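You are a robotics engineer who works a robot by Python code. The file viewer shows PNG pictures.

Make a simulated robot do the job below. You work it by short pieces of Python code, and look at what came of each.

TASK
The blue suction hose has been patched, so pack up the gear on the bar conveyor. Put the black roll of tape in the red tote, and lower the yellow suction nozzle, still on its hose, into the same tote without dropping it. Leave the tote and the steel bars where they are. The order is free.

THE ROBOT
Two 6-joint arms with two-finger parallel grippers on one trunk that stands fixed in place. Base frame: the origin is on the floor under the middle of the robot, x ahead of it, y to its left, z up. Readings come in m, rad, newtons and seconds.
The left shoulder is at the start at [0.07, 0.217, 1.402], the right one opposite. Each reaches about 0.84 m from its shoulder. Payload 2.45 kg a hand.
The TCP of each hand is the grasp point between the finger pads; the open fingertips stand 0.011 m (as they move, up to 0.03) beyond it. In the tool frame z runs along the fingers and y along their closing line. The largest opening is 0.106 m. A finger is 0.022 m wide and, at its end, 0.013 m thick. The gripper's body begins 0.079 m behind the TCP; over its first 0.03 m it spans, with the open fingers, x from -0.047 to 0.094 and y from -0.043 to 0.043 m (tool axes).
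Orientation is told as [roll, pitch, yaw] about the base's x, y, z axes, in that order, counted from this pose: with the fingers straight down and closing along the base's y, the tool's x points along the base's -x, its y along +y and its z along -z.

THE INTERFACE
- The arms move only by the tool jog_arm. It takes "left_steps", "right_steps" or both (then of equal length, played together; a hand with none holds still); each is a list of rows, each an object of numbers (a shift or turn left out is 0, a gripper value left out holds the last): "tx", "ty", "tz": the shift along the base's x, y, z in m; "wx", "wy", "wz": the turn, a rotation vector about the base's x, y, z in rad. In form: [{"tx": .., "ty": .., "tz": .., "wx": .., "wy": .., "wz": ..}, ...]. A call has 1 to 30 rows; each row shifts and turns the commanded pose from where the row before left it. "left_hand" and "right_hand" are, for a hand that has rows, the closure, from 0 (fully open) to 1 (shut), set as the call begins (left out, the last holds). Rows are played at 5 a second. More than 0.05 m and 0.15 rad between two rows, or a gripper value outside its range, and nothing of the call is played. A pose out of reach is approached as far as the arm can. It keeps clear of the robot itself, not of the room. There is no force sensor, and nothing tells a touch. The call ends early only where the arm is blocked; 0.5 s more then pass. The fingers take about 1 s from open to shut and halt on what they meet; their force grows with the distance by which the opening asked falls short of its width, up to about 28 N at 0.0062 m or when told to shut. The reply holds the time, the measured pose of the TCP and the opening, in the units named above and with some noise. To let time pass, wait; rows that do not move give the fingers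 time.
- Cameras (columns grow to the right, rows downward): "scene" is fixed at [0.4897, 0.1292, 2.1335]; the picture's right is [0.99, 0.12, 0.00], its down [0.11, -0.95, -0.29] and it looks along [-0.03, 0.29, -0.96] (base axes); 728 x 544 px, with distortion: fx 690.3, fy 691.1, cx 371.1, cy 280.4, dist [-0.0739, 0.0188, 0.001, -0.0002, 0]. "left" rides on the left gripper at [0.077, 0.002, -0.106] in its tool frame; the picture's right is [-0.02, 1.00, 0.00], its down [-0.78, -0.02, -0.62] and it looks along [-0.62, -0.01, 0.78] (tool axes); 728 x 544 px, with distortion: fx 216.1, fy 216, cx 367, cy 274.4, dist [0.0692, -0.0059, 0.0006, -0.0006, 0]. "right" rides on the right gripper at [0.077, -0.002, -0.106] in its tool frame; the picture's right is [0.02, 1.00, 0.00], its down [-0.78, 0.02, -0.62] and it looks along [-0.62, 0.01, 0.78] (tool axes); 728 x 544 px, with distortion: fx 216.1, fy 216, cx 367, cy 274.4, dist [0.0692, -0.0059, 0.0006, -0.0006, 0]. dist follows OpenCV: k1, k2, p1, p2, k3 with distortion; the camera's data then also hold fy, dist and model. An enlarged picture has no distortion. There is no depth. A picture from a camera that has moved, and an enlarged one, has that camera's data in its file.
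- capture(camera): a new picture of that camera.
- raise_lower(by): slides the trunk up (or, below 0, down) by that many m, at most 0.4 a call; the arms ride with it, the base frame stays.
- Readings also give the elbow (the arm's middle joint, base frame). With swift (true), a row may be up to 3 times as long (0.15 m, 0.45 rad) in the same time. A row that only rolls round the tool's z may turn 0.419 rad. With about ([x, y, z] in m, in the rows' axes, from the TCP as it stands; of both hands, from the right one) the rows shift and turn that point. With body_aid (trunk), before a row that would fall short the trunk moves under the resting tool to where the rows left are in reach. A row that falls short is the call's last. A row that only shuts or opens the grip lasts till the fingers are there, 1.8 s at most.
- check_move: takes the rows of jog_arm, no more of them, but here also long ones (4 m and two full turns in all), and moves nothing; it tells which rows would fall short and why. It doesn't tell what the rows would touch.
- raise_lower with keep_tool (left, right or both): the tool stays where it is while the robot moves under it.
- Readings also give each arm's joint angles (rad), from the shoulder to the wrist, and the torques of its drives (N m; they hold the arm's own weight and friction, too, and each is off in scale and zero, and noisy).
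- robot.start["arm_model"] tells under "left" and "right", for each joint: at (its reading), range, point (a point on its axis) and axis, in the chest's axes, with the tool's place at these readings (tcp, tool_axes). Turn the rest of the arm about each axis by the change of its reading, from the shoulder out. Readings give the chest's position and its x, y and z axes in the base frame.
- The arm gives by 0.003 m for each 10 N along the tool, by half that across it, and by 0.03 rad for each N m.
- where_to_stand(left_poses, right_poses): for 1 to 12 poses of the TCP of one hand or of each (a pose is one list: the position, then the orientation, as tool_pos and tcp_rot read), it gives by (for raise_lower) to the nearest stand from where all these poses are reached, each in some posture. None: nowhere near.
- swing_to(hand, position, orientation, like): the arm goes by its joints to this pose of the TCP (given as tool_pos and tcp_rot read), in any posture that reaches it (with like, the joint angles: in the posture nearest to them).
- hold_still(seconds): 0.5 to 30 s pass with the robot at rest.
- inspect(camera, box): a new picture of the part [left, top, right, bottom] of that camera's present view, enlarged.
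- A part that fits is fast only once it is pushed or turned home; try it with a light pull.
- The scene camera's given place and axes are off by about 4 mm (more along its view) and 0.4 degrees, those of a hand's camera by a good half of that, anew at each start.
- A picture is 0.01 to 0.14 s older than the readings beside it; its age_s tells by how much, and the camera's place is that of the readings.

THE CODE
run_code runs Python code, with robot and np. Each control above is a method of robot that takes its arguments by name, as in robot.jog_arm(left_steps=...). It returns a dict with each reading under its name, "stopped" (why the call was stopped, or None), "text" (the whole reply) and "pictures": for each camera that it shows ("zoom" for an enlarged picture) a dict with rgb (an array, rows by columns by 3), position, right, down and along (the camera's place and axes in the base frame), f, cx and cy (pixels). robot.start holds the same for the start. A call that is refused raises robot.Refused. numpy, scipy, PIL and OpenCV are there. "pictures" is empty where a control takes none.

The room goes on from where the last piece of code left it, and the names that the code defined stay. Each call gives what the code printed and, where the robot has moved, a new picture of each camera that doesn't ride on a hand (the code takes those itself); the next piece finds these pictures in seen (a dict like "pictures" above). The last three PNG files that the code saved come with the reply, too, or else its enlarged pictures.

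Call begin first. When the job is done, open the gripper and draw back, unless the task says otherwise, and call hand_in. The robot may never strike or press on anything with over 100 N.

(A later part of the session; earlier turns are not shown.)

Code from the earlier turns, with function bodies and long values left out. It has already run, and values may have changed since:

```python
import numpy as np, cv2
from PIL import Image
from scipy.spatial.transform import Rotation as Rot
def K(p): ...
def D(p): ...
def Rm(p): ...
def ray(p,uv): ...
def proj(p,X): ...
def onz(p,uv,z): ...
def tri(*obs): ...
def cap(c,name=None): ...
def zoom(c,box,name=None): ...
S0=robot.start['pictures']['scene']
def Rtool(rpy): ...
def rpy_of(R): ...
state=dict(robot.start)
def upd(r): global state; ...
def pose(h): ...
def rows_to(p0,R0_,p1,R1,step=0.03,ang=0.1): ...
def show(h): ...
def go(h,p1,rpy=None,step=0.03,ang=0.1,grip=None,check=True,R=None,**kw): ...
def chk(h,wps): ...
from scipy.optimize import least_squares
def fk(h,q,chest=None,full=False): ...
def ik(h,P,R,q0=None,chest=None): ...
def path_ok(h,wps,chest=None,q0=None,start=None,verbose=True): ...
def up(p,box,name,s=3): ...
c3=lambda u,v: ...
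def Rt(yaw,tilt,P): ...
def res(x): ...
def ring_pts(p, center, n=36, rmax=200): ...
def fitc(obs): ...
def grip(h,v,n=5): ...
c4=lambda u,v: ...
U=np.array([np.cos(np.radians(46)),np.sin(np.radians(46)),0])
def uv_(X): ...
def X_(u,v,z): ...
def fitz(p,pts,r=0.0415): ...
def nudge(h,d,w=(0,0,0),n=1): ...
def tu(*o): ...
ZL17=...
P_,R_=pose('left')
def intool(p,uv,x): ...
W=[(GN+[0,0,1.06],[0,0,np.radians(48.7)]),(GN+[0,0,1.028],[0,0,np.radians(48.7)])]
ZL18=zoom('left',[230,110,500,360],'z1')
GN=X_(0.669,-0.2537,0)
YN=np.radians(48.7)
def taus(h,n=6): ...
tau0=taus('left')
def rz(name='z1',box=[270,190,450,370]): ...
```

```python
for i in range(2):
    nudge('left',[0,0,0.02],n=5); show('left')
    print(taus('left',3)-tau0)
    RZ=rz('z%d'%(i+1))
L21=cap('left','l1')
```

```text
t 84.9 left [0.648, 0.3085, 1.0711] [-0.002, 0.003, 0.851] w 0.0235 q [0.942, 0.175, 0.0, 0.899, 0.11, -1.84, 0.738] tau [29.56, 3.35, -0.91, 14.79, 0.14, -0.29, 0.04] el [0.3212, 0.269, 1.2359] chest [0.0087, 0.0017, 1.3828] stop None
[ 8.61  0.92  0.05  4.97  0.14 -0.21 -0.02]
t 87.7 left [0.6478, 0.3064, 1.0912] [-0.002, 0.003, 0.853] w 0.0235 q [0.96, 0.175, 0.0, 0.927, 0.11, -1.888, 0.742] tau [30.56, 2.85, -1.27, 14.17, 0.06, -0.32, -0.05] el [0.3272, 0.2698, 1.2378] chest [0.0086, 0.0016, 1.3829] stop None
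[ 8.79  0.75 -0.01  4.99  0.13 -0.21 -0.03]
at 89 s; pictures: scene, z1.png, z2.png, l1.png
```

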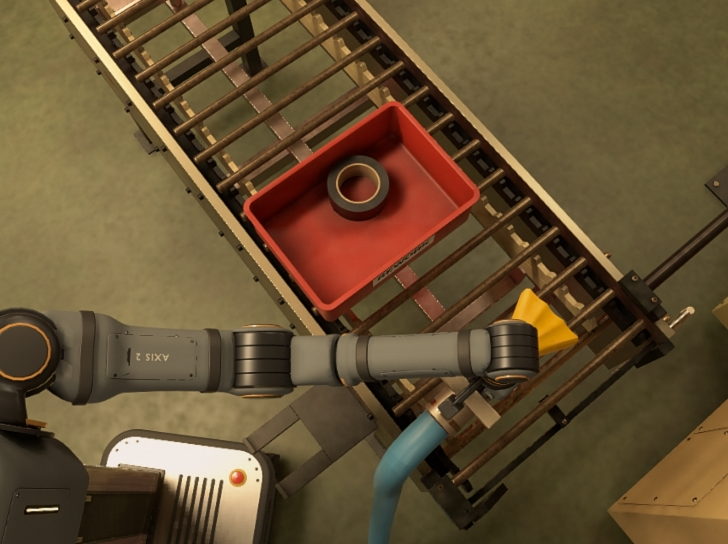

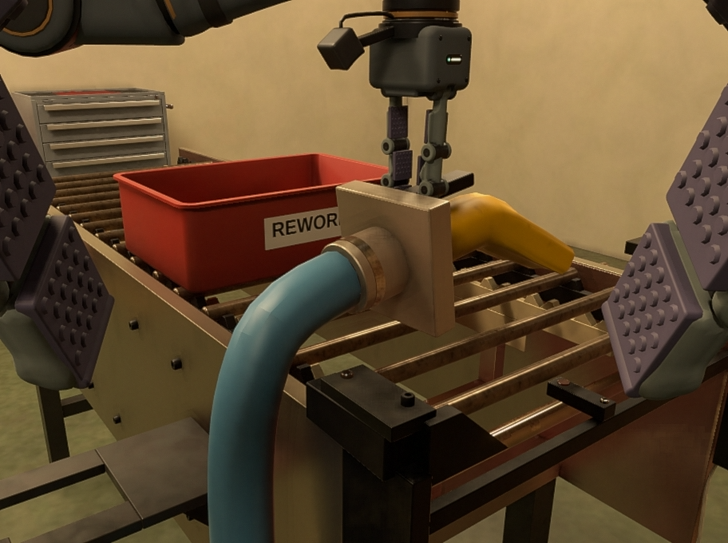

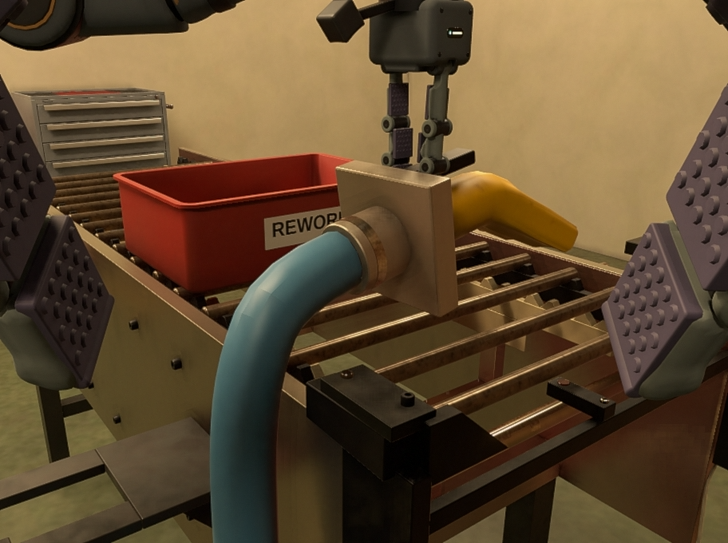

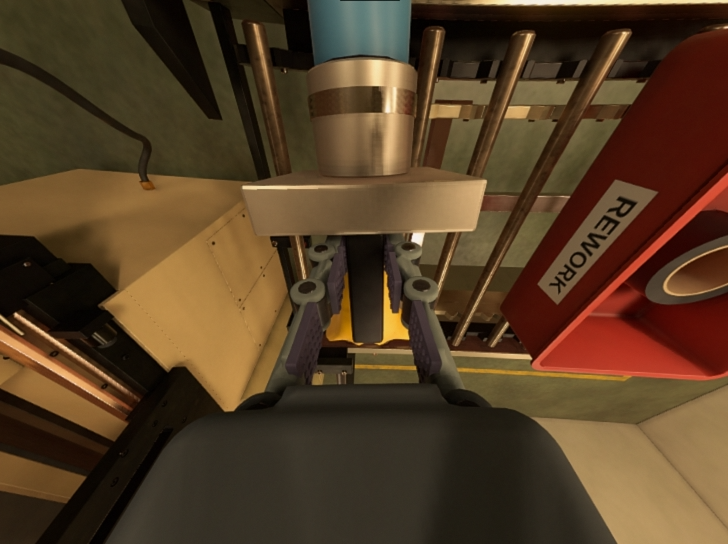

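```python
print(state['trunk travel left (down, up)'])
upd(robot.raise_lower(by=0.04)); show('left')
upd(robot.raise_lower(by=min(0.04,state['trunk travel left (down, up)'][1]))); show('left')
print(taus('left',3)-tau0)
L22=cap('left','l1'); RZ=rz('z1'); S2=cap('scene')
ZL22=zoom('left',[220,130,510,370],'z2')
for u in (0.68,0.70,0.73):
  for z in (1.17,1.20,1.22):
    out=[]
    for v in (-0.2,-0.1,-0.03,0.03,0.07):
        q,e=ik('left',X_(u,v,z),Rtool([0,0,np.radians(50)]),q0=[0.6,.6,0,1,.5,-1.7,0.6],chest=[.005,0.002,1.463]); out.append((float(q[1]),float(q[5]),e))
    print(u,z,out)
```

```text
[-0.855, 0.085]
t 90.5 left [0.6495, 0.3056, 1.1304] [-0.002, 0.003, 0.853] w 0.0235 q [0.96, 0.175, 0.0, 0.93, 0.11, -1.89, 0.744] tau [30.9, 3.52, -1.08, 15.29, 0.08, -0.38, -0.05] el [0.327, 0.2689, 1.2764] chest [0.0096, 0.0007, 1.4217] stop None
t 91.8 left [0.6483, 0.3062, 1.1703] [-0.002, 0.003, 0.853] w 0.0235 q [0.956, 0.176, 0.0, 0.934, 0.11, -1.89, 0.744] tau [31.3, 3.31, -1.14, 15.33, 0.01, -0.38, -0.08] el [0.3266, 0.2717, 1.3148] chest [0.0094, 0.0021, 1.4617] stop None
[ 8.99  1.1  -0.08  5.29  0.06 -0.22 -0.08]
0.68 1.17 [(0.274, -1.926, 0.0), (0.531, -2.007, 0.0008), (0.774, -1.96, 0.0), (1.048, -1.807, 0.0), (1.323, -1.584, 0.0)]
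0.68 1.2 [(0.277, -1.991, 0.0), (0.562, -2.007, 0.0185), (0.806, -2.007, 0.0037), (1.081, -1.863, 0.0), (1.415, -1.585, 0.0)]
0.68 1.22 [(0.277, -2.007, 0.006), (0.589, -2.007, 0.03), (0.852, -2.007, 0.0121), (1.095, -1.906, 0.0), (1.475, -1.586, 0.0)]
0.7 1.17 [(0.283, -1.864, 0.0), (0.523, -1.974, 0.0), (0.742, -1.951, 0.0), (0.975, -1.846, 0.0), (1.17, -1.711, 0.0)]
0.7 1.2 [(0.287, -1.929, 0.0), (0.536, -2.007, 0.0091), (0.764, -2.007, 0.0023), (1.0, -1.908, 0.0), (1.213, -1.758, 0.0)]
0.7 1.22 [(0.288, -1.969, 0.0), (0.546, -2.007, 0.0208), (0.803, -2.007, 0.0121), (1.011, -1.952, 0.0), (1.232, -1.798, 0.0)]
0.73 1.17 [(0.292, -1.728, 0.0), (0.509, -1.906, 0.0), (0.699, -1.92, 0.0), (0.886, -1.869, 0.0), (1.026, -1.799, 0.0)]
0.73 1.2 [(0.296, -1.799, 0.0), (0.517, -1.971, 0.0), (0.711, -1.986, 0.0), (0.905, -1.934, 0.0), (1.052, -1.861, 0.0)]
0.73 1.22 [(0.298, -1.84, 0.0), (0.52, -2.007, 0.0014), (0.724, -2.007, 0.0058), (0.913, -1.979, 0.0), (1.063, -1.905, 0.0)]
at 93 s; pictures: scene, l1.png, z1.png, z2.png
```

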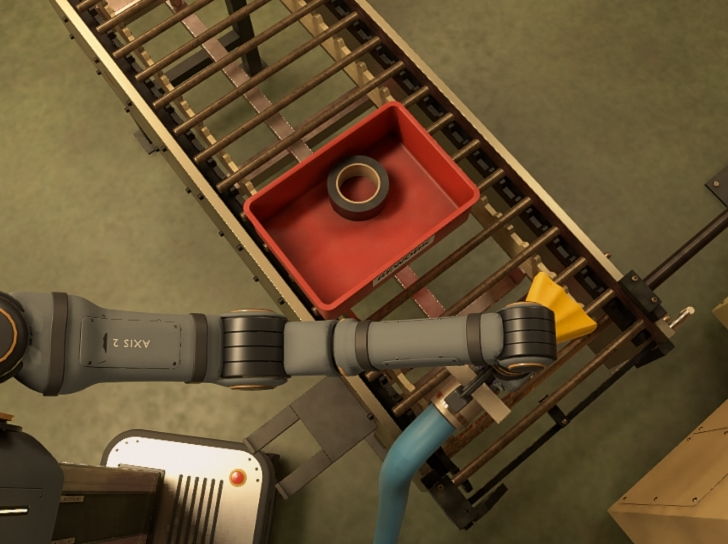

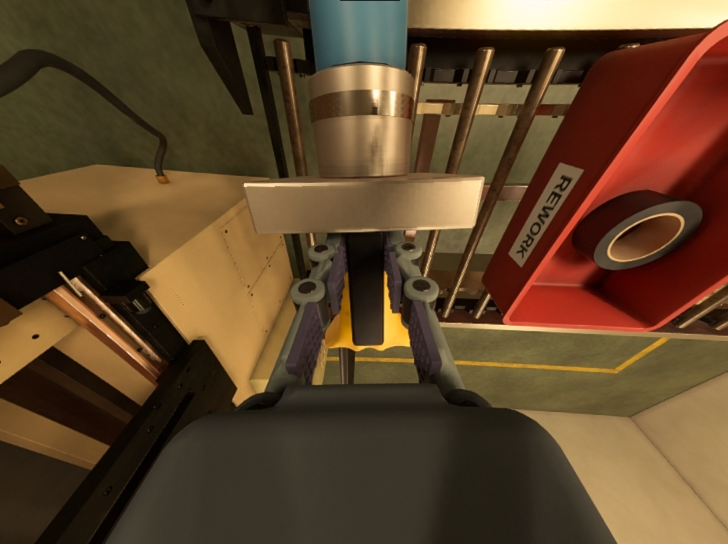

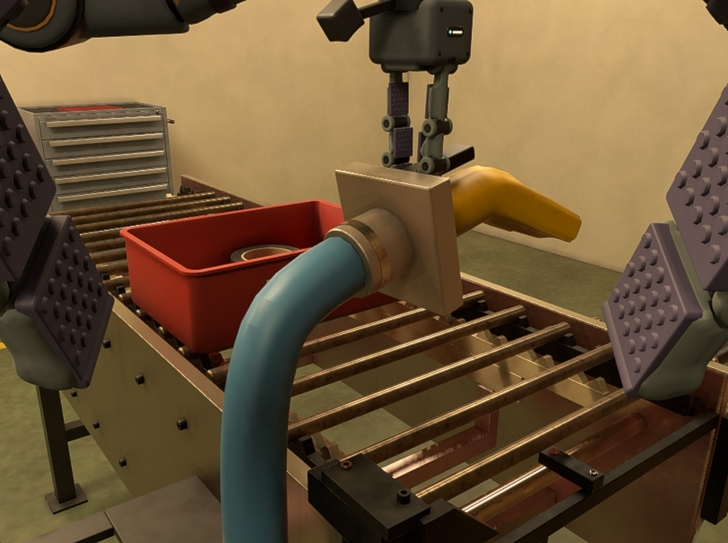

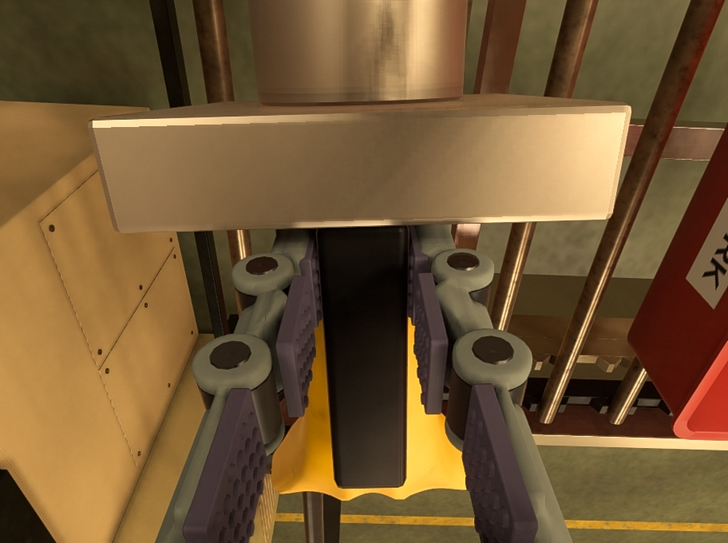

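```python
NM=dict(FL=(0,.06,0),FR=(0,-.06,0),BL=(-.0245,.06,0),BR=(-.0245,-.06,0),HL=(.09,.0115,-.001),HR=(.09,-.0115,-.001),ML=(.192,.061,-.10),MR=(.196,-.061,-.10),BRb=(-.0245,-.06,-.12),FRb=(0,-.06,-.12),BLb=(-.0245,.06,-.12),FLb=(0,.06,-.12),FE=(-.073,0,-.06))
flip=lambda u,v:(727-u,542-v)
print(RZ['rgb'].shape)
def fitN(obs,x0=None):
    x0=np.r_[pose('left')[0]-0.018*U,0,-0.1,0.85] if x0 is None else x0
    def res(x):
        R=Rot.from_euler('xyz',x[3:]).as_matrix(); o=[]
        for p,k,uv in obs:
            X=x[:3]+R@np.array(NM[k]); c,d=ray(p,uv); e=(X-c)-d*np.dot(X-c,d); o+=list(e*0.15/np.linalg.norm(X-c))
        return o
    s=least_squares(res,x0); x=s.x; R=Rot.from_euler('xyz',x[3:]).as_matrix()
    print('origin',uv_(x[:3]),'rpy deg',np.degrees(x[3:]).round(1),'res',np.abs(s.fun).max().round(4))
    print({k:uv_(x[:3]+R@np.array(v)).round(3).tolist() for k,v in NM.items()})
    P,Rt_=pose('left'); print('TCP in nozzle frame',(R.T@(P-x[:3])).round(4))
    return x
x=fitN([(ZL22,'FR',(119,233)),(ZL22,'FL',(611,217)),(ZL22,'BR',(88,121)),(ZL22,'BL',(632,105)),(ZL22,'HR',(335,488)),(ZL22,'HL',(405,487)),(RZ,'BRb',flip(447,317)),(RZ,'BL',flip(335,170)),(RZ,'BR',flip(430,187))])
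def hose(pa,ptsa,pb,ptsb):
    b=np.array(ptsb,float); t=np.linspace(0,len(b)-1,200); B=np.c_[np.interp(t,np.arange(len(b)),b[:,0]),np.interp(t,np.arange(len(b)),b[:,1])]
    for a in ptsa:
        best=min((tri((pa,a),(pb,tuple(q))) for q in B),key=lambda r:r[1][0]); print(uv_(best[0]),best[1])
hose(RZ,[flip(*a) for a in [(345,262),(300,290),(270,330),(258,380),(255,450),(255,530)]],S2,[(446,415),(420,440),(401,463),(393,490),(389,520),(386,543)])
```

```text
(543, 728, 3)
origin [ 0.6494 -0.2543  1.1664] rpy deg [ -2.1 -10.3  49. ] res 0.002
{'FL': [0.647, -0.194, 1.164], 'FR': [0.652, -0.314, 1.168], 'BL': [0.622, -0.196, 1.16], 'BR': [0.628, -0.316, 1.164], 'HL': [0.738, -0.238, 1.181], 'HR': [0.738, -0.261, 1.182], 'ML': [0.853, -0.186, 1.1], 'MR': [0.863, -0.308, 1.105], 'BRb': [0.65, -0.319, 1.046], 'FRb': [0.674, -0.317, 1.05], 'BLb': [0.644, -0.199, 1.042], 'FLb': [0.668, -0.198, 1.046], 'FE': [0.588, -0.26, 1.094]}
TCP in nozzle frame [0.0222 0.0011 0.0014]
[ 0.5931 -0.2516  1.091 ] [0.0048, 0.0048]
[ 0.5517 -0.251   1.0746] [0.0001, 0.0001]
[ 0.5189 -0.2552  1.0479] [0.0001, 0.0001]
[ 0.5036 -0.2583  1.0077] [0.0001, 0.0001]
[ 0.4953 -0.2627  0.9454] [0.0, 0.0]
[ 0.487  -0.2708  0.8714] [0.0001, 0.0001]
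at 93 s; pictures: none, as the robot has not moved
```

```python
Y=np.radians(48.5)
W=[(X_(0.688,-0.17,1.172),[0,0,Y]),(X_(0.692,-0.10,1.172),[0,0,Y]),(X_(0.682,-0.03,1.175),[0,0,Y]),(X_(0.682,0.03,1.18),[0,0,Y]),(X_(0.688,0.076,1.18),[0,0,Y])]
e=path_ok('left',W); r=chk('left',W)
if 'every row' in r['text']:
    go('left',*W[0],step=0.009); go('left',*W[1],step=0.009)
    print(taus('left',2)-tau0)
    L23=cap('left','l1'); RZ=rz('z1',[290,170,470,350])
```

```text
[0.6   0.377 1.172] err 0 q [ 0.819  0.354  0.     1.133  0.259 -1.969  0.686] min q6 -1.969 min q4 0.941
[0.553 0.428 1.172] err 0 q [ 0.668  0.541  0.     1.307  0.461 -2.005  0.697] min q6 -2.005 min q4 1.168
[0.495 0.47  1.175] err 0.0003 q [ 0.461  0.796  0.     1.489  0.768 -1.971  0.782] min q6 -2.007 min q4 1.342
[0.452 0.511 1.18 ] err 0 q [ 0.253  1.087  0.     1.555  1.083 -1.813  0.832] min q6 -1.954 min q4 1.502
[0.423 0.548 1.18 ] err 0 q [-0.02   1.406  0.     1.546  1.406 -1.544  0.822] min q6 -1.783 min q4 1.546
every row is in reach
t 96.0 left [0.6007, 0.3749, 1.1731] [0.004, 0.003, 0.84] w 0.0235 q [0.801, 0.354, 0.0, 1.173, 0.265, -1.99, 0.691] tau [27.25, 7.19, -1.17, 14.12, -0.1, -0.34, -0.05] el [0.2915, 0.3212, 1.2903] chest [0.0079, 0.0012, 1.4621] stop None
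t 98.1 left [0.5528, 0.4294, 1.1723] [-0.002, 0.002, 0.849] w 0.0235 q [0.648, 0.553, 0.0, 1.337, 0.483, -2.011, 0.714] tau [24.38, 11.78, -1.21, 12.74, -0.27, -0.48, -0.26] el [0.2465, 0.3729, 1.2778] chest [0.0073, 0.0031, 1.4619] stop None
[ 2.47  9.82 -0.04  3.29 -0.17 -0.42 -0.28]
at 99 s; pictures: scene, l1.png, z1.png
```

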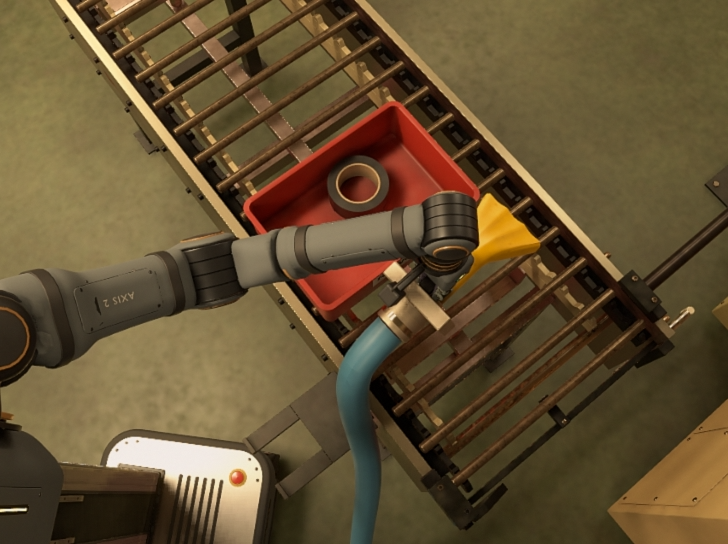

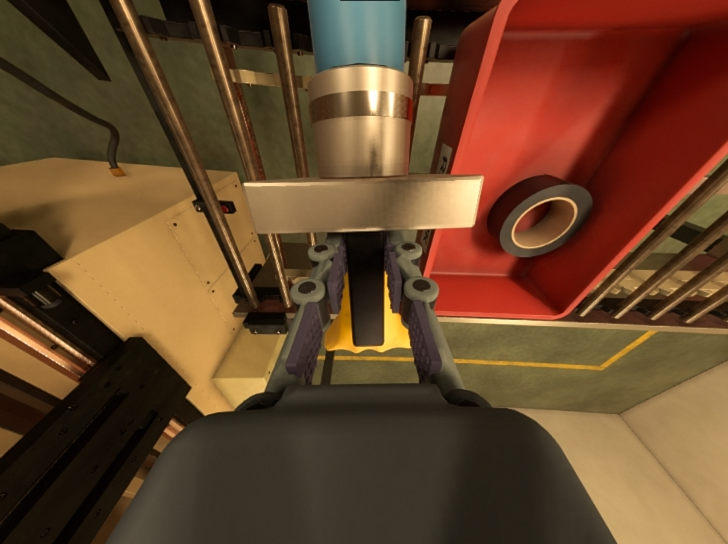

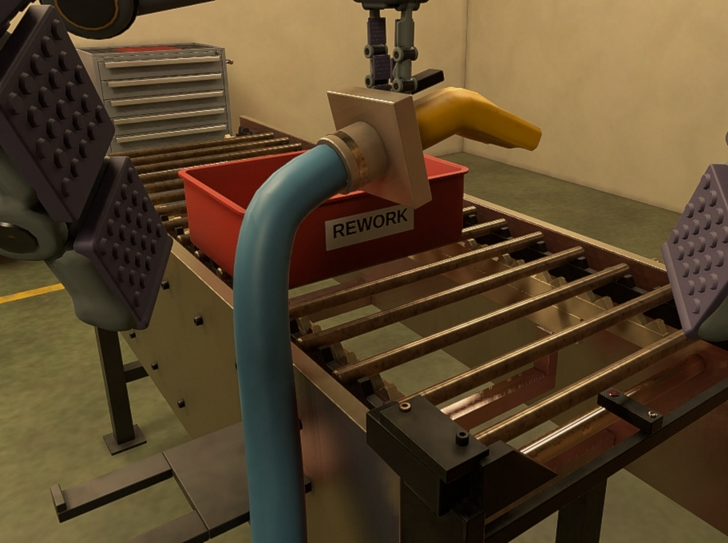

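```python
go('left',X_(0.684,-0.03,1.173),[0,0,np.radians(52)],step=0.008)
print(taus('left',2))
L24=cap('left','l1'); RZ=rz('z1',[310,170,470,330]); S3=cap('scene')
R5=cap('right'); Image.fromarray(R5['rgb'][::-1,::-1]).save('r1.png')
```

```text
t 101.4 left [0.4977, 0.4697, 1.1727] [-0.012, -0.003, 0.915] w 0.0235 q [0.435, 0.813, 0.0, 1.511, 0.798, -1.95, 0.869] tau [20.15, 16.64, -1.01, 10.07, -0.35, -0.77, -0.4] el [0.1828, 0.4349, 1.2885] chest [0.0067, 0.0025, 1.4621] stop None
[19.27 17.52 -1.21 10.4  -0.28 -0.61 -0.32]
at 102 s; pictures: scene, l1.png, z1.png, r1.png
```

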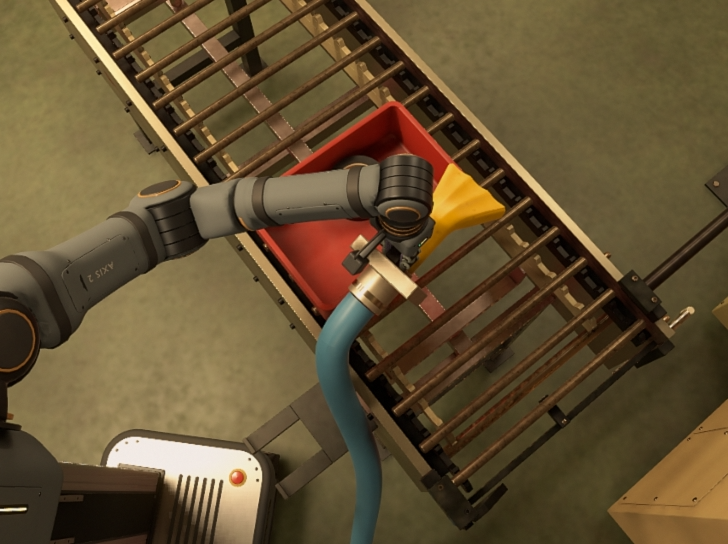

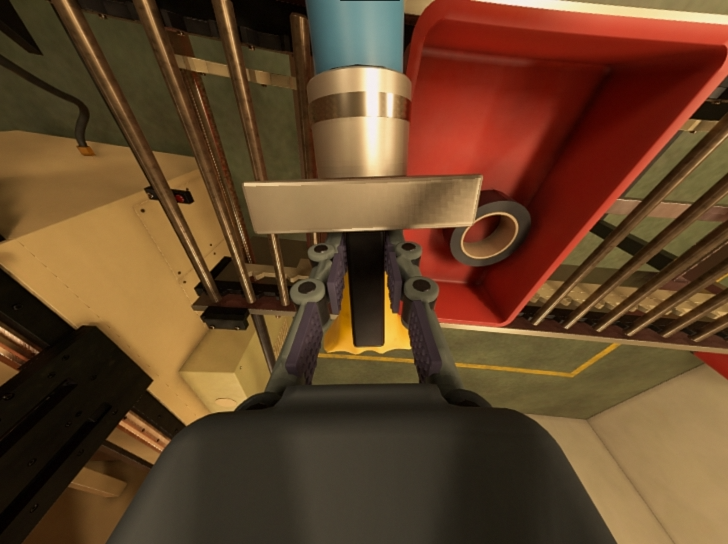

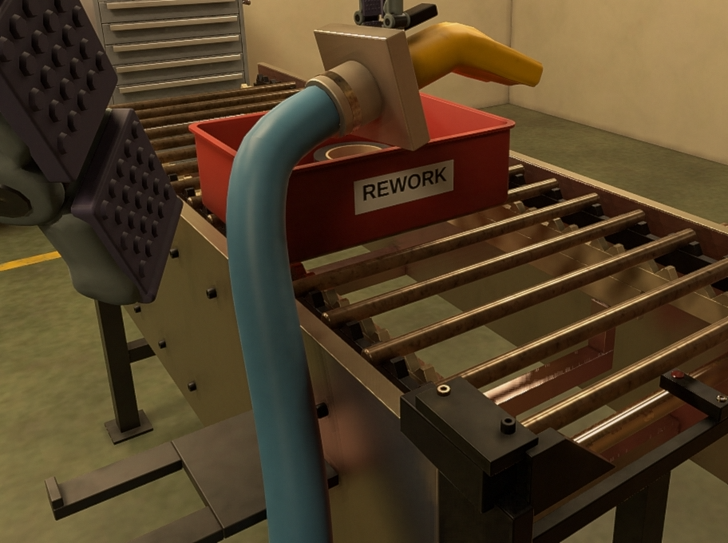

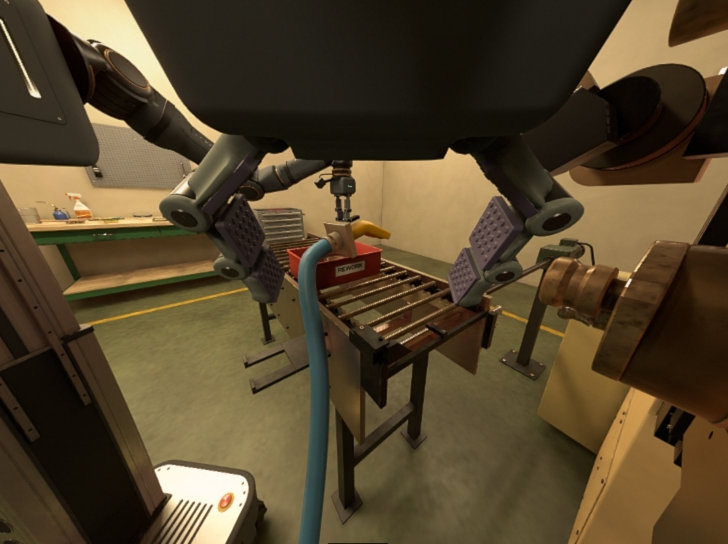

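```python
go('left',X_(0.682,0.03,1.18),[0,0,np.radians(53)],step=0.007)
print(taus('left',2))
RZ=rz('z1',[310,190,470,350]); S4=cap('scene'); 
ZS4=zoom('scene',[240,130,500,400],'z2')
L25=cap('left','l1')
```

```text
t 104.8 left [0.4518, 0.5138, 1.1796] [-0.005, 0.006, 0.928] w 0.0235 q [0.223, 1.122, 0.0, 1.571, 1.127, -1.787, 0.929] tau [16.45, 21.27, -1.11, 6.42, -0.53, -0.91, -0.53] el [0.1271, 0.4836, 1.3451] chest [0.0066, 0.0042, 1.4613] stop None
[15.63 22.33 -1.17  6.64 -0.45 -0.8  -0.46]
at 106 s; pictures: scene, z1.png, z2.png, l1.png
```

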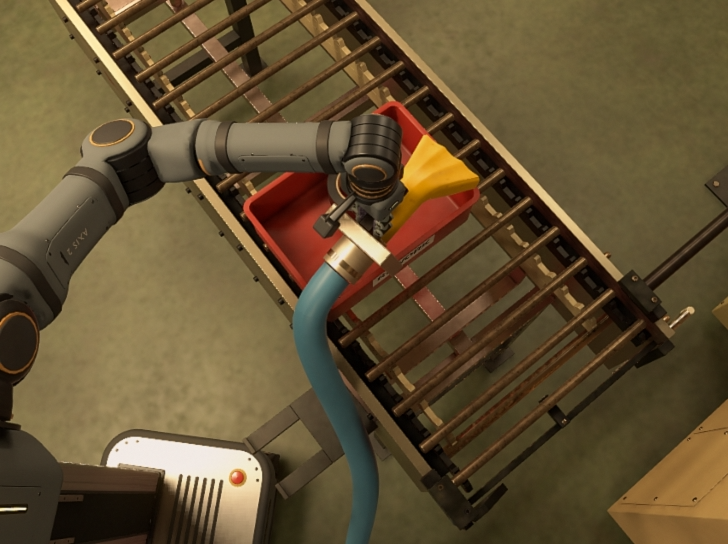

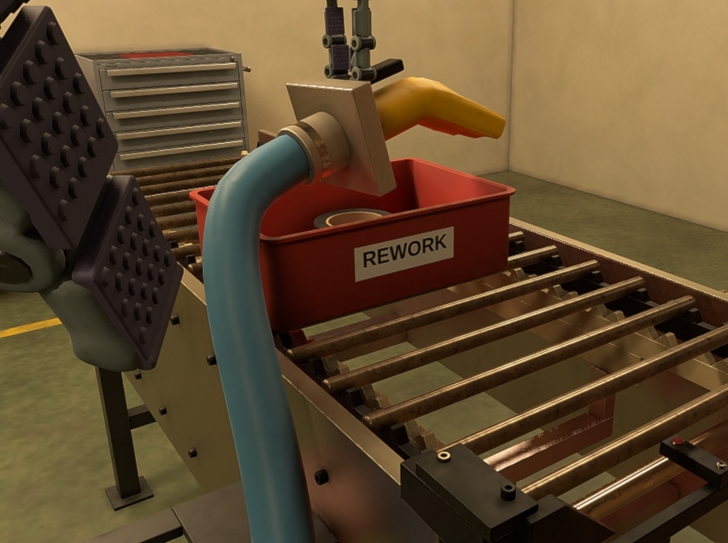

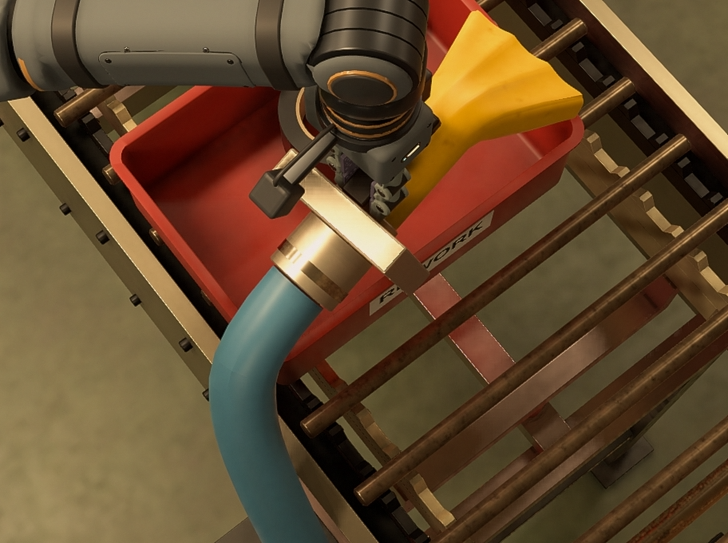

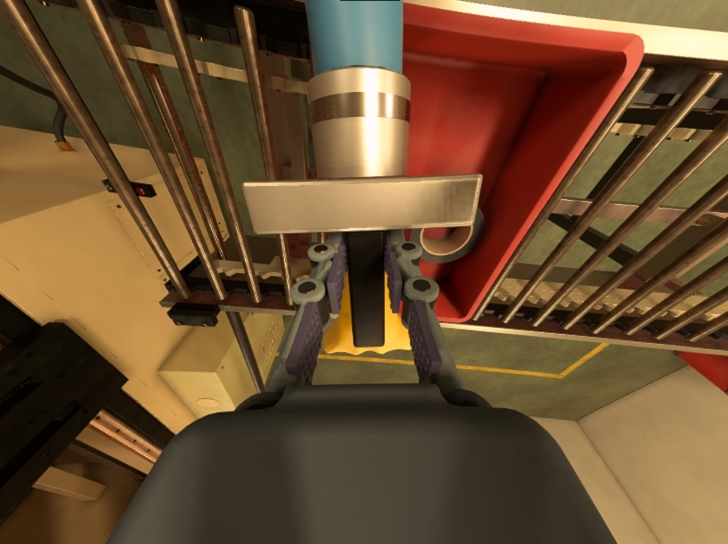

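```python
W=[(X_(0.692,0.078,1.178),[0,0,np.radians(58)])]
e=path_ok('left',W); r=chk('left',W)
if 'every row' in r['text']:
    go('left',*W[0],step=0.006)
    print(taus('left',2))
    RZ=rz('z1',[310,190,470,350]); S5=cap('scene'); ZS5=zoom('scene',[230,90,500,370],'z2')
    L26=cap('left','l1')
```

```text
[0.425 0.552 1.178] err 0 q [ 0.043  1.333  0.     1.528  1.329 -1.603  0.971] min q6 -1.791 min q4 1.528
every row is in reach
t 107.7 left [0.4291, 0.5501, 1.1777] [0.001, -0.001, 1.013] w 0.024 q [0.019, 1.361, 0.0, 1.541, 1.358, -1.58, 0.983] tau [14.81, 24.96, -0.92, 2.6, -0.74, -0.83, -0.56] el [0.0989, 0.5054, 1.3993] chest [0.0065, 0.0044, 1.4613] stop None
[14.06 24.62 -1.06  3.03 -0.74 -0.78 -0.48]
at 109 s; pictures: scene, z1.png, z2.png, l1.png
```

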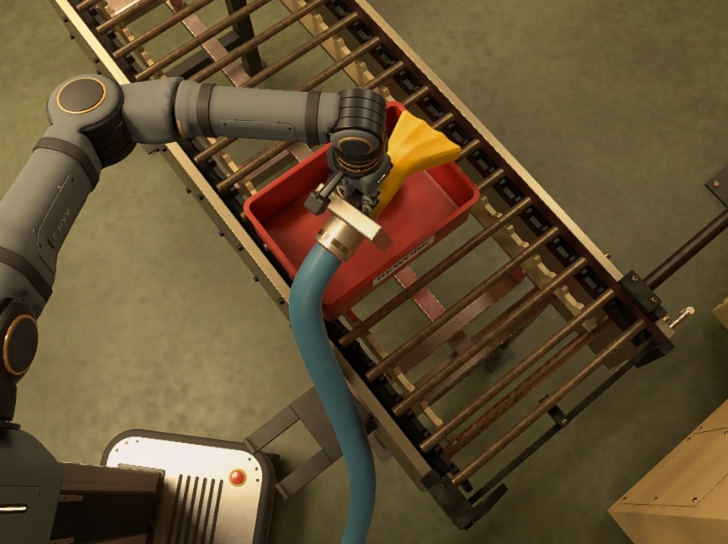

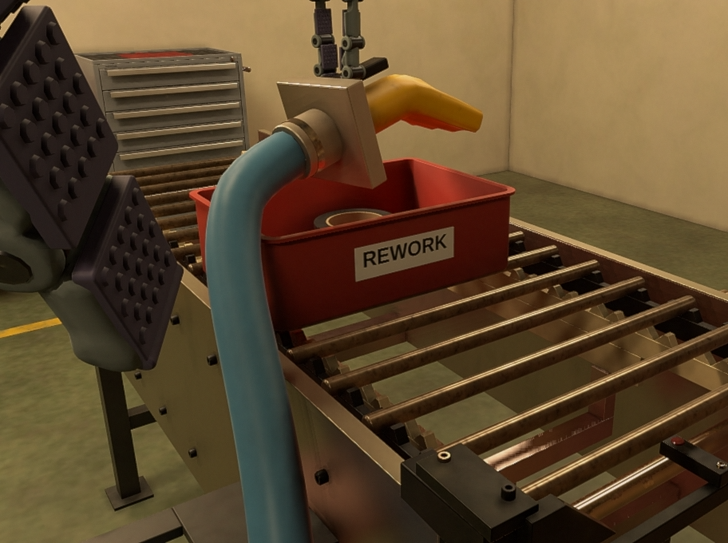

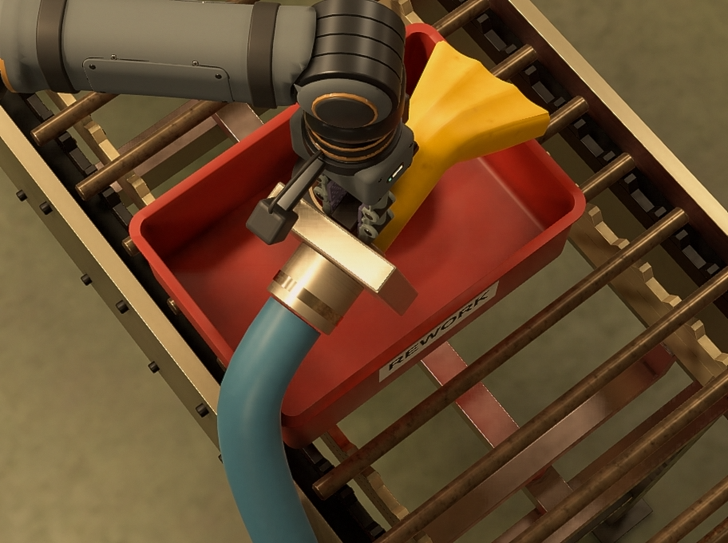

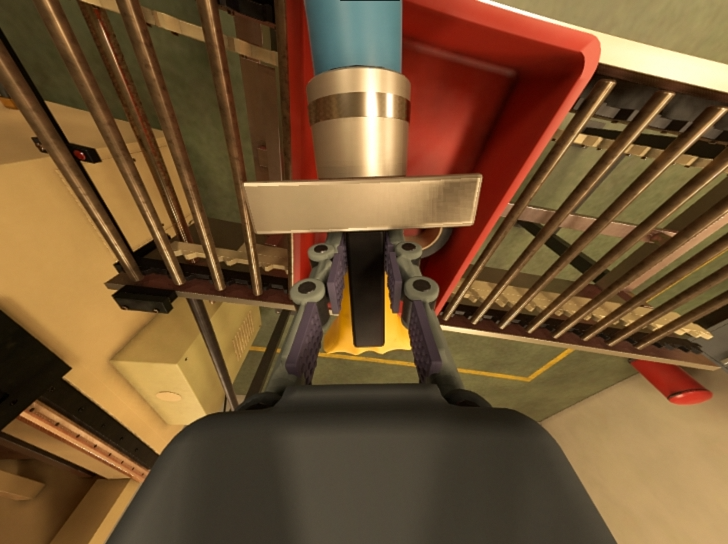

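```python
W=[(X_(0.700,0.078,1.165),[0,0.19,np.radians(55)])]
e=path_ok('left',W); r=chk('left',W)
if 'every row' in r['text']:
    go('left',*W[0],step=0.005,ang=0.02)
    print(taus('left',2))
    RZ=rz('z1',[320,200,460,330]); S5=cap('scene'); ZS5=zoom('scene',[230,90,500,370],'z2')
    L27=cap('left','l1')
```

```text
[0.43  0.558 1.165] err 0 q [ 0.381  1.038  0.     1.241  1.077 -1.917  0.704] min q6 -1.917 min q4 1.241
every row is in reach
t 111.1 left [0.4275, 0.559, 1.1646] [-0.002, 0.186, 0.965] w 0.0245 q [0.3, 1.108, 0.0, 1.292, 1.175, -1.869, 0.74] tau [14.91, 24.48, -1.16, 7.13, -0.22, -1.35, -0.52] el [0.1402, 0.4841, 1.3426] chest [0.008, 0.0036, 1.4626] stop None
[15.74 23.16 -1.08  6.86 -0.22 -1.37 -0.52]
at 112 s; pictures: scene, z1.png, z2.png, l1.png
```

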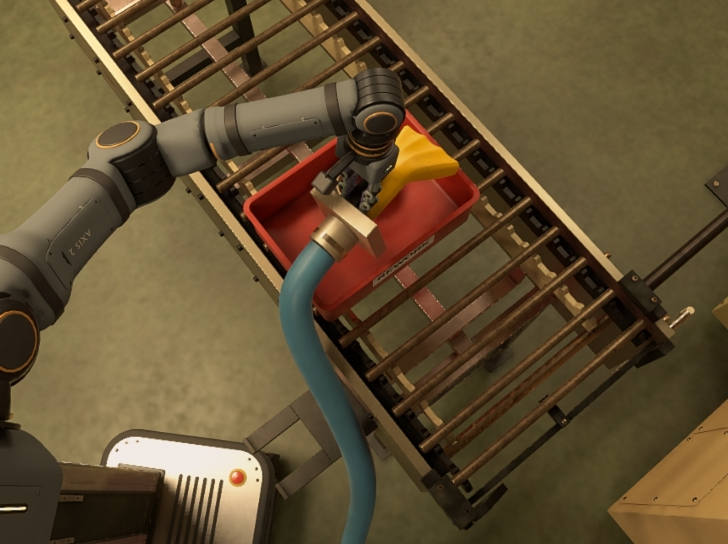

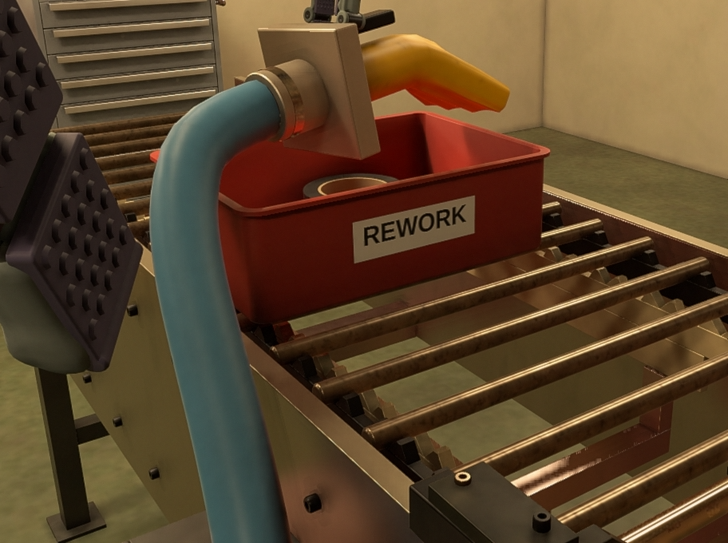

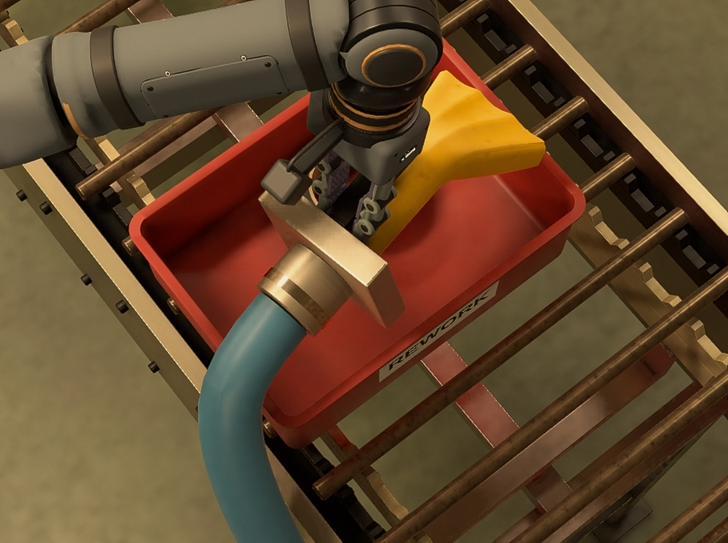

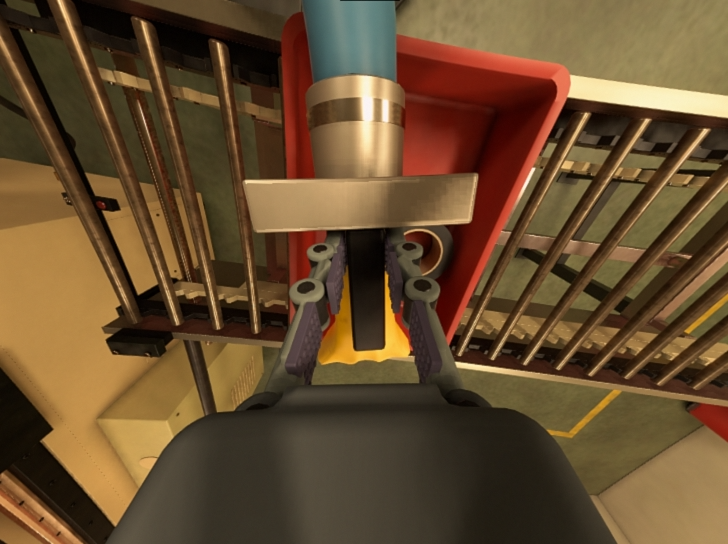

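```python
ZL27=zoom('left',[220,140,510,380],'z1')
```

```text
at 112 s; pictures: z1.png
```

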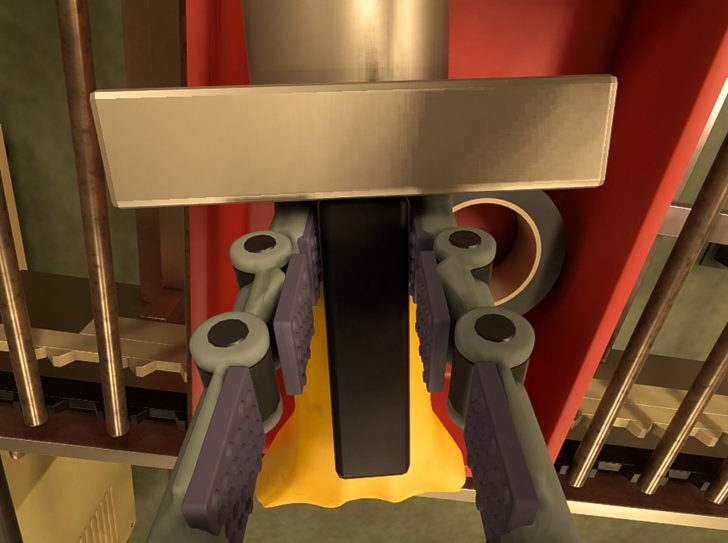

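```python
x=fitN([(ZL27,'FR',(115,208)),(ZL27,'FL',(603,185)),(ZL27,'BR',(90,93)),(ZL27,'BL',(617,76)),(ZL27,'HR',(337,478)),(ZL27,'HL',(409,474)),(ZL27,'MR',(258,500)),(ZL27,'ML',(466,485)),(RZ,'BRb',flip(362,160)),(RZ,'BL',flip(258,29)),(RZ,'BR',flip(334,28)),(RZ,'FRb',flip(380,150))])
print('MR',tu((ZL27,(258,500)),(RZ,flip(505,102)),(ZS5,(545,150))))
print('tote far R rim in RZ', uv_(onz(RZ,flip(549,151),1.024)), 'scene', uv_(onz(ZS5,(585,200),1.024)),uv_(onz(S0,(480,193),1.024)))
print('scene MR,ML at z=1.07',uv_(onz(ZS5,(545,150),1.07)),uv_(onz(ZS5,(443,72),1.07)))
hose(RZ,[flip(*a) for a in [(258,108),(215,128),(190,165),(185,220),(195,300),(215,400),(240,500)]],ZS5,[(285,312),(250,355),(233,410),(235,470),(255,535)])
```

```text
origin [0.6741 0.0758 1.1614] rpy deg [-4.9 -4.1 55.6] res 0.0016
{'FL': [0.665, 0.135, 1.156], 'FR': [0.684, 0.017, 1.166], 'BL': [0.64, 0.131, 1.155], 'BR': [0.66, 0.013, 1.165], 'HL': [0.761, 0.102, 1.166], 'HR': [0.764, 0.079, 1.168], 'ML': [0.862, 0.16, 1.071], 'MR': [0.885, 0.041, 1.081], 'BRb': [0.67, 0.004, 1.046], 'FRb': [0.694, 0.008, 1.047], 'BLb': [0.651, 0.122, 1.035], 'FLb': [0.675, 0.126, 1.037], 'FE': [0.607, 0.059, 1.096]}
TCP in nozzle frame [0.0237 0.001  0.0016]
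MR (array([0.8845, 0.0451, 1.0723]), [0.0069, 0.0049, 0.0066])
tote far R rim in RZ [ 0.8971 -0.0137  1.024 ] scene [0.8977 0.0051 1.024 ] [0.898  0.0037 1.024 ]
scene MR,ML at z=1.07 [0.8833 0.0521 1.07  ] [0.8635 0.168  1.07  ]
[0.6106 0.0704 1.0917] [0.002, 0.002]
[0.5681 0.0643 1.0805] [0.0001, 0.0001]
[0.5363 0.0485 1.0557] [0.0001, 0.0001]
[0.5278 0.0506 1.007 ] [0.0001, 0.0001]
[0.5406 0.0822 0.9158] [0.0001, 0.0001]
[0.5695 0.1343 0.7738] [0.0001, 0.0001]
[0.6159 0.2095 0.5829] [0.0001, 0.0001]
at 112 s; pictures: none, as the robot has not moved
```

```python
def look():
    global RZ,ZS,ZL,LL
    print('tau',taus('left',2),'TCP',uv_(pose('left')[0]))
    RZ=rz('z1',[320,200,460,330]); ZS=zoom('scene',[230,90,500,370],'z2'); ZL=zoom('left',[190,0,540,380],'z3')
W=[(X_(0.697,0.086,1.158),[0,0.19,np.radians(54)]),(X_(0.697,0.086,1.128),[0,0.19,np.radians(53)])]
e=path_ok('left',W); r=chk('left',W)
if 'every row' in r['text']:
    go('left',*W[0],step=0.004,ang=0.02); go('left',*W[1],step=0.005,ang=0.02); look()
```

```text
[0.422 0.561 1.158] err 0 q [ 0.329  1.069  0.     1.252  1.119 -1.883  0.689] min q6 -1.896 min q4 1.252
[0.422 0.561 1.128] err 0 q [ 0.312  1.022  0.     1.214  1.069 -1.837  0.642] min q6 -1.875 min q4 1.214
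every row is in reach
t 113.0 left [0.4239, 0.5607, 1.1588] [-0.004, 0.188, 0.946] w 0.0245 q [0.29, 1.107, 0.0, 1.276, 1.175, -1.859, 0.707] tau [14.72, 24.83, -1.06, 6.63, -0.26, -1.38, -0.57] el [0.1363, 0.484, 1.342] chest [0.0073, 0.0037, 1.4611] stop None
t 114.7 left [0.4176, 0.5632, 1.1276] [0.008, 0.197, 0.916] w 0.0245 q [0.271, 1.058, 0.0, 1.237, 1.115, -1.827, 0.646] tau [15.34, 22.0, -0.87, 7.34, -0.25, -1.04, -0.29] el [0.1367, 0.4766, 1.3317] chest [0.008, 0.0039, 1.4608] stop None
tau [14.43 22.86 -1.1   7.45 -0.16 -1.   -0.27] TCP [0.6954 0.0907 1.1278]
at 116 s; pictures: scene, z1.png, z2.png, z3.png
```

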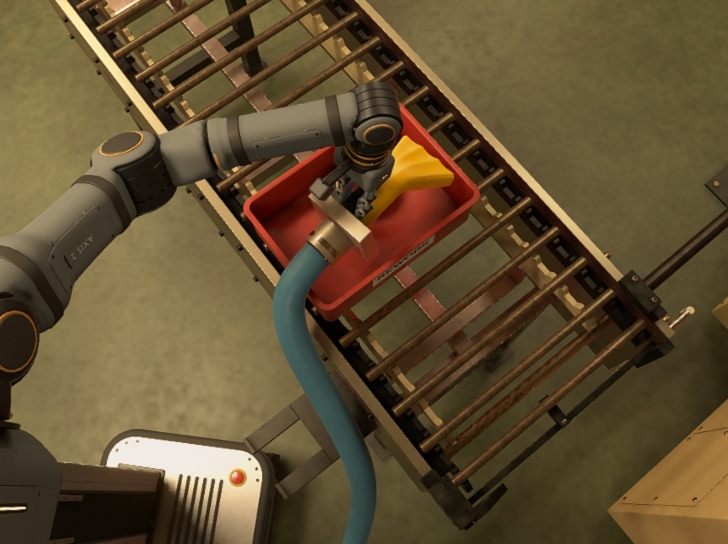

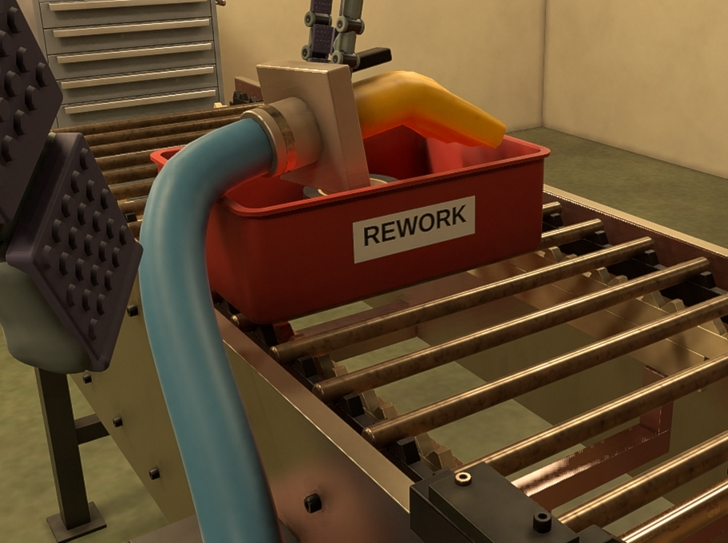

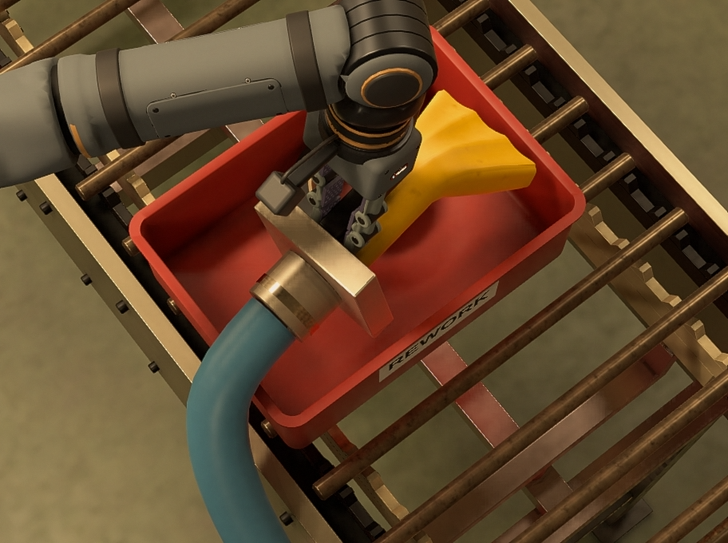

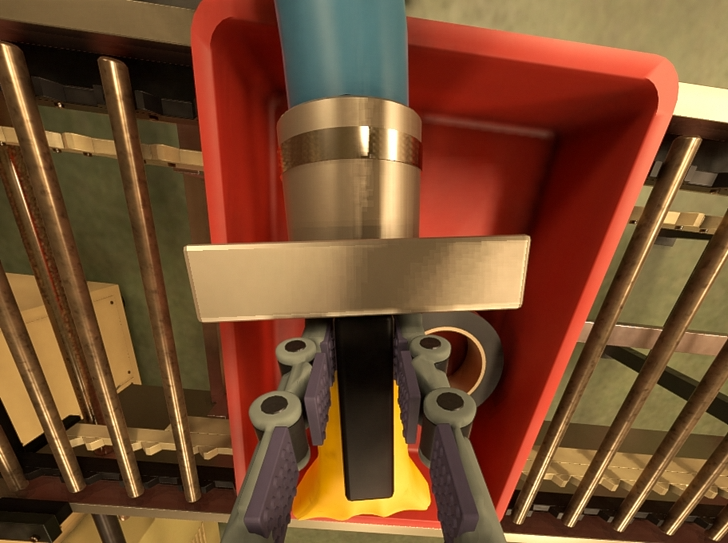

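```python
W=[(X_(0.699,0.082,1.095),[0,0.23,np.radians(51)])]
e=path_ok('left',W); r=chk('left',W)
if 'every row' in r['text']:
    go('left',*W[0],step=0.004,ang=0.02); look()
```

```text
[0.427 0.56  1.095] err 0 q [ 0.38   0.925  0.     1.088  0.951 -1.838  0.528] min q6 -1.842 min q4 1.088
every row is in reach
t 118.0 left [0.4268, 0.5616, 1.0949] [0.0, 0.236, 0.899] w 0.024 q [0.37, 0.939, 0.0, 1.091, 0.972, -1.836, 0.536] tau [12.77, 18.62, -1.03, 8.26, -0.08, -1.16, -0.42] el [0.1612, 0.458, 1.3082] chest [0.0081, 0.0038, 1.4608] stop None
tau [12.98 19.02 -1.16  8.02 -0.08 -1.24 -0.45] TCP [0.7002 0.0828 1.0948]
at 119 s; pictures: scene, z1.png, z2.png, z3.png
```

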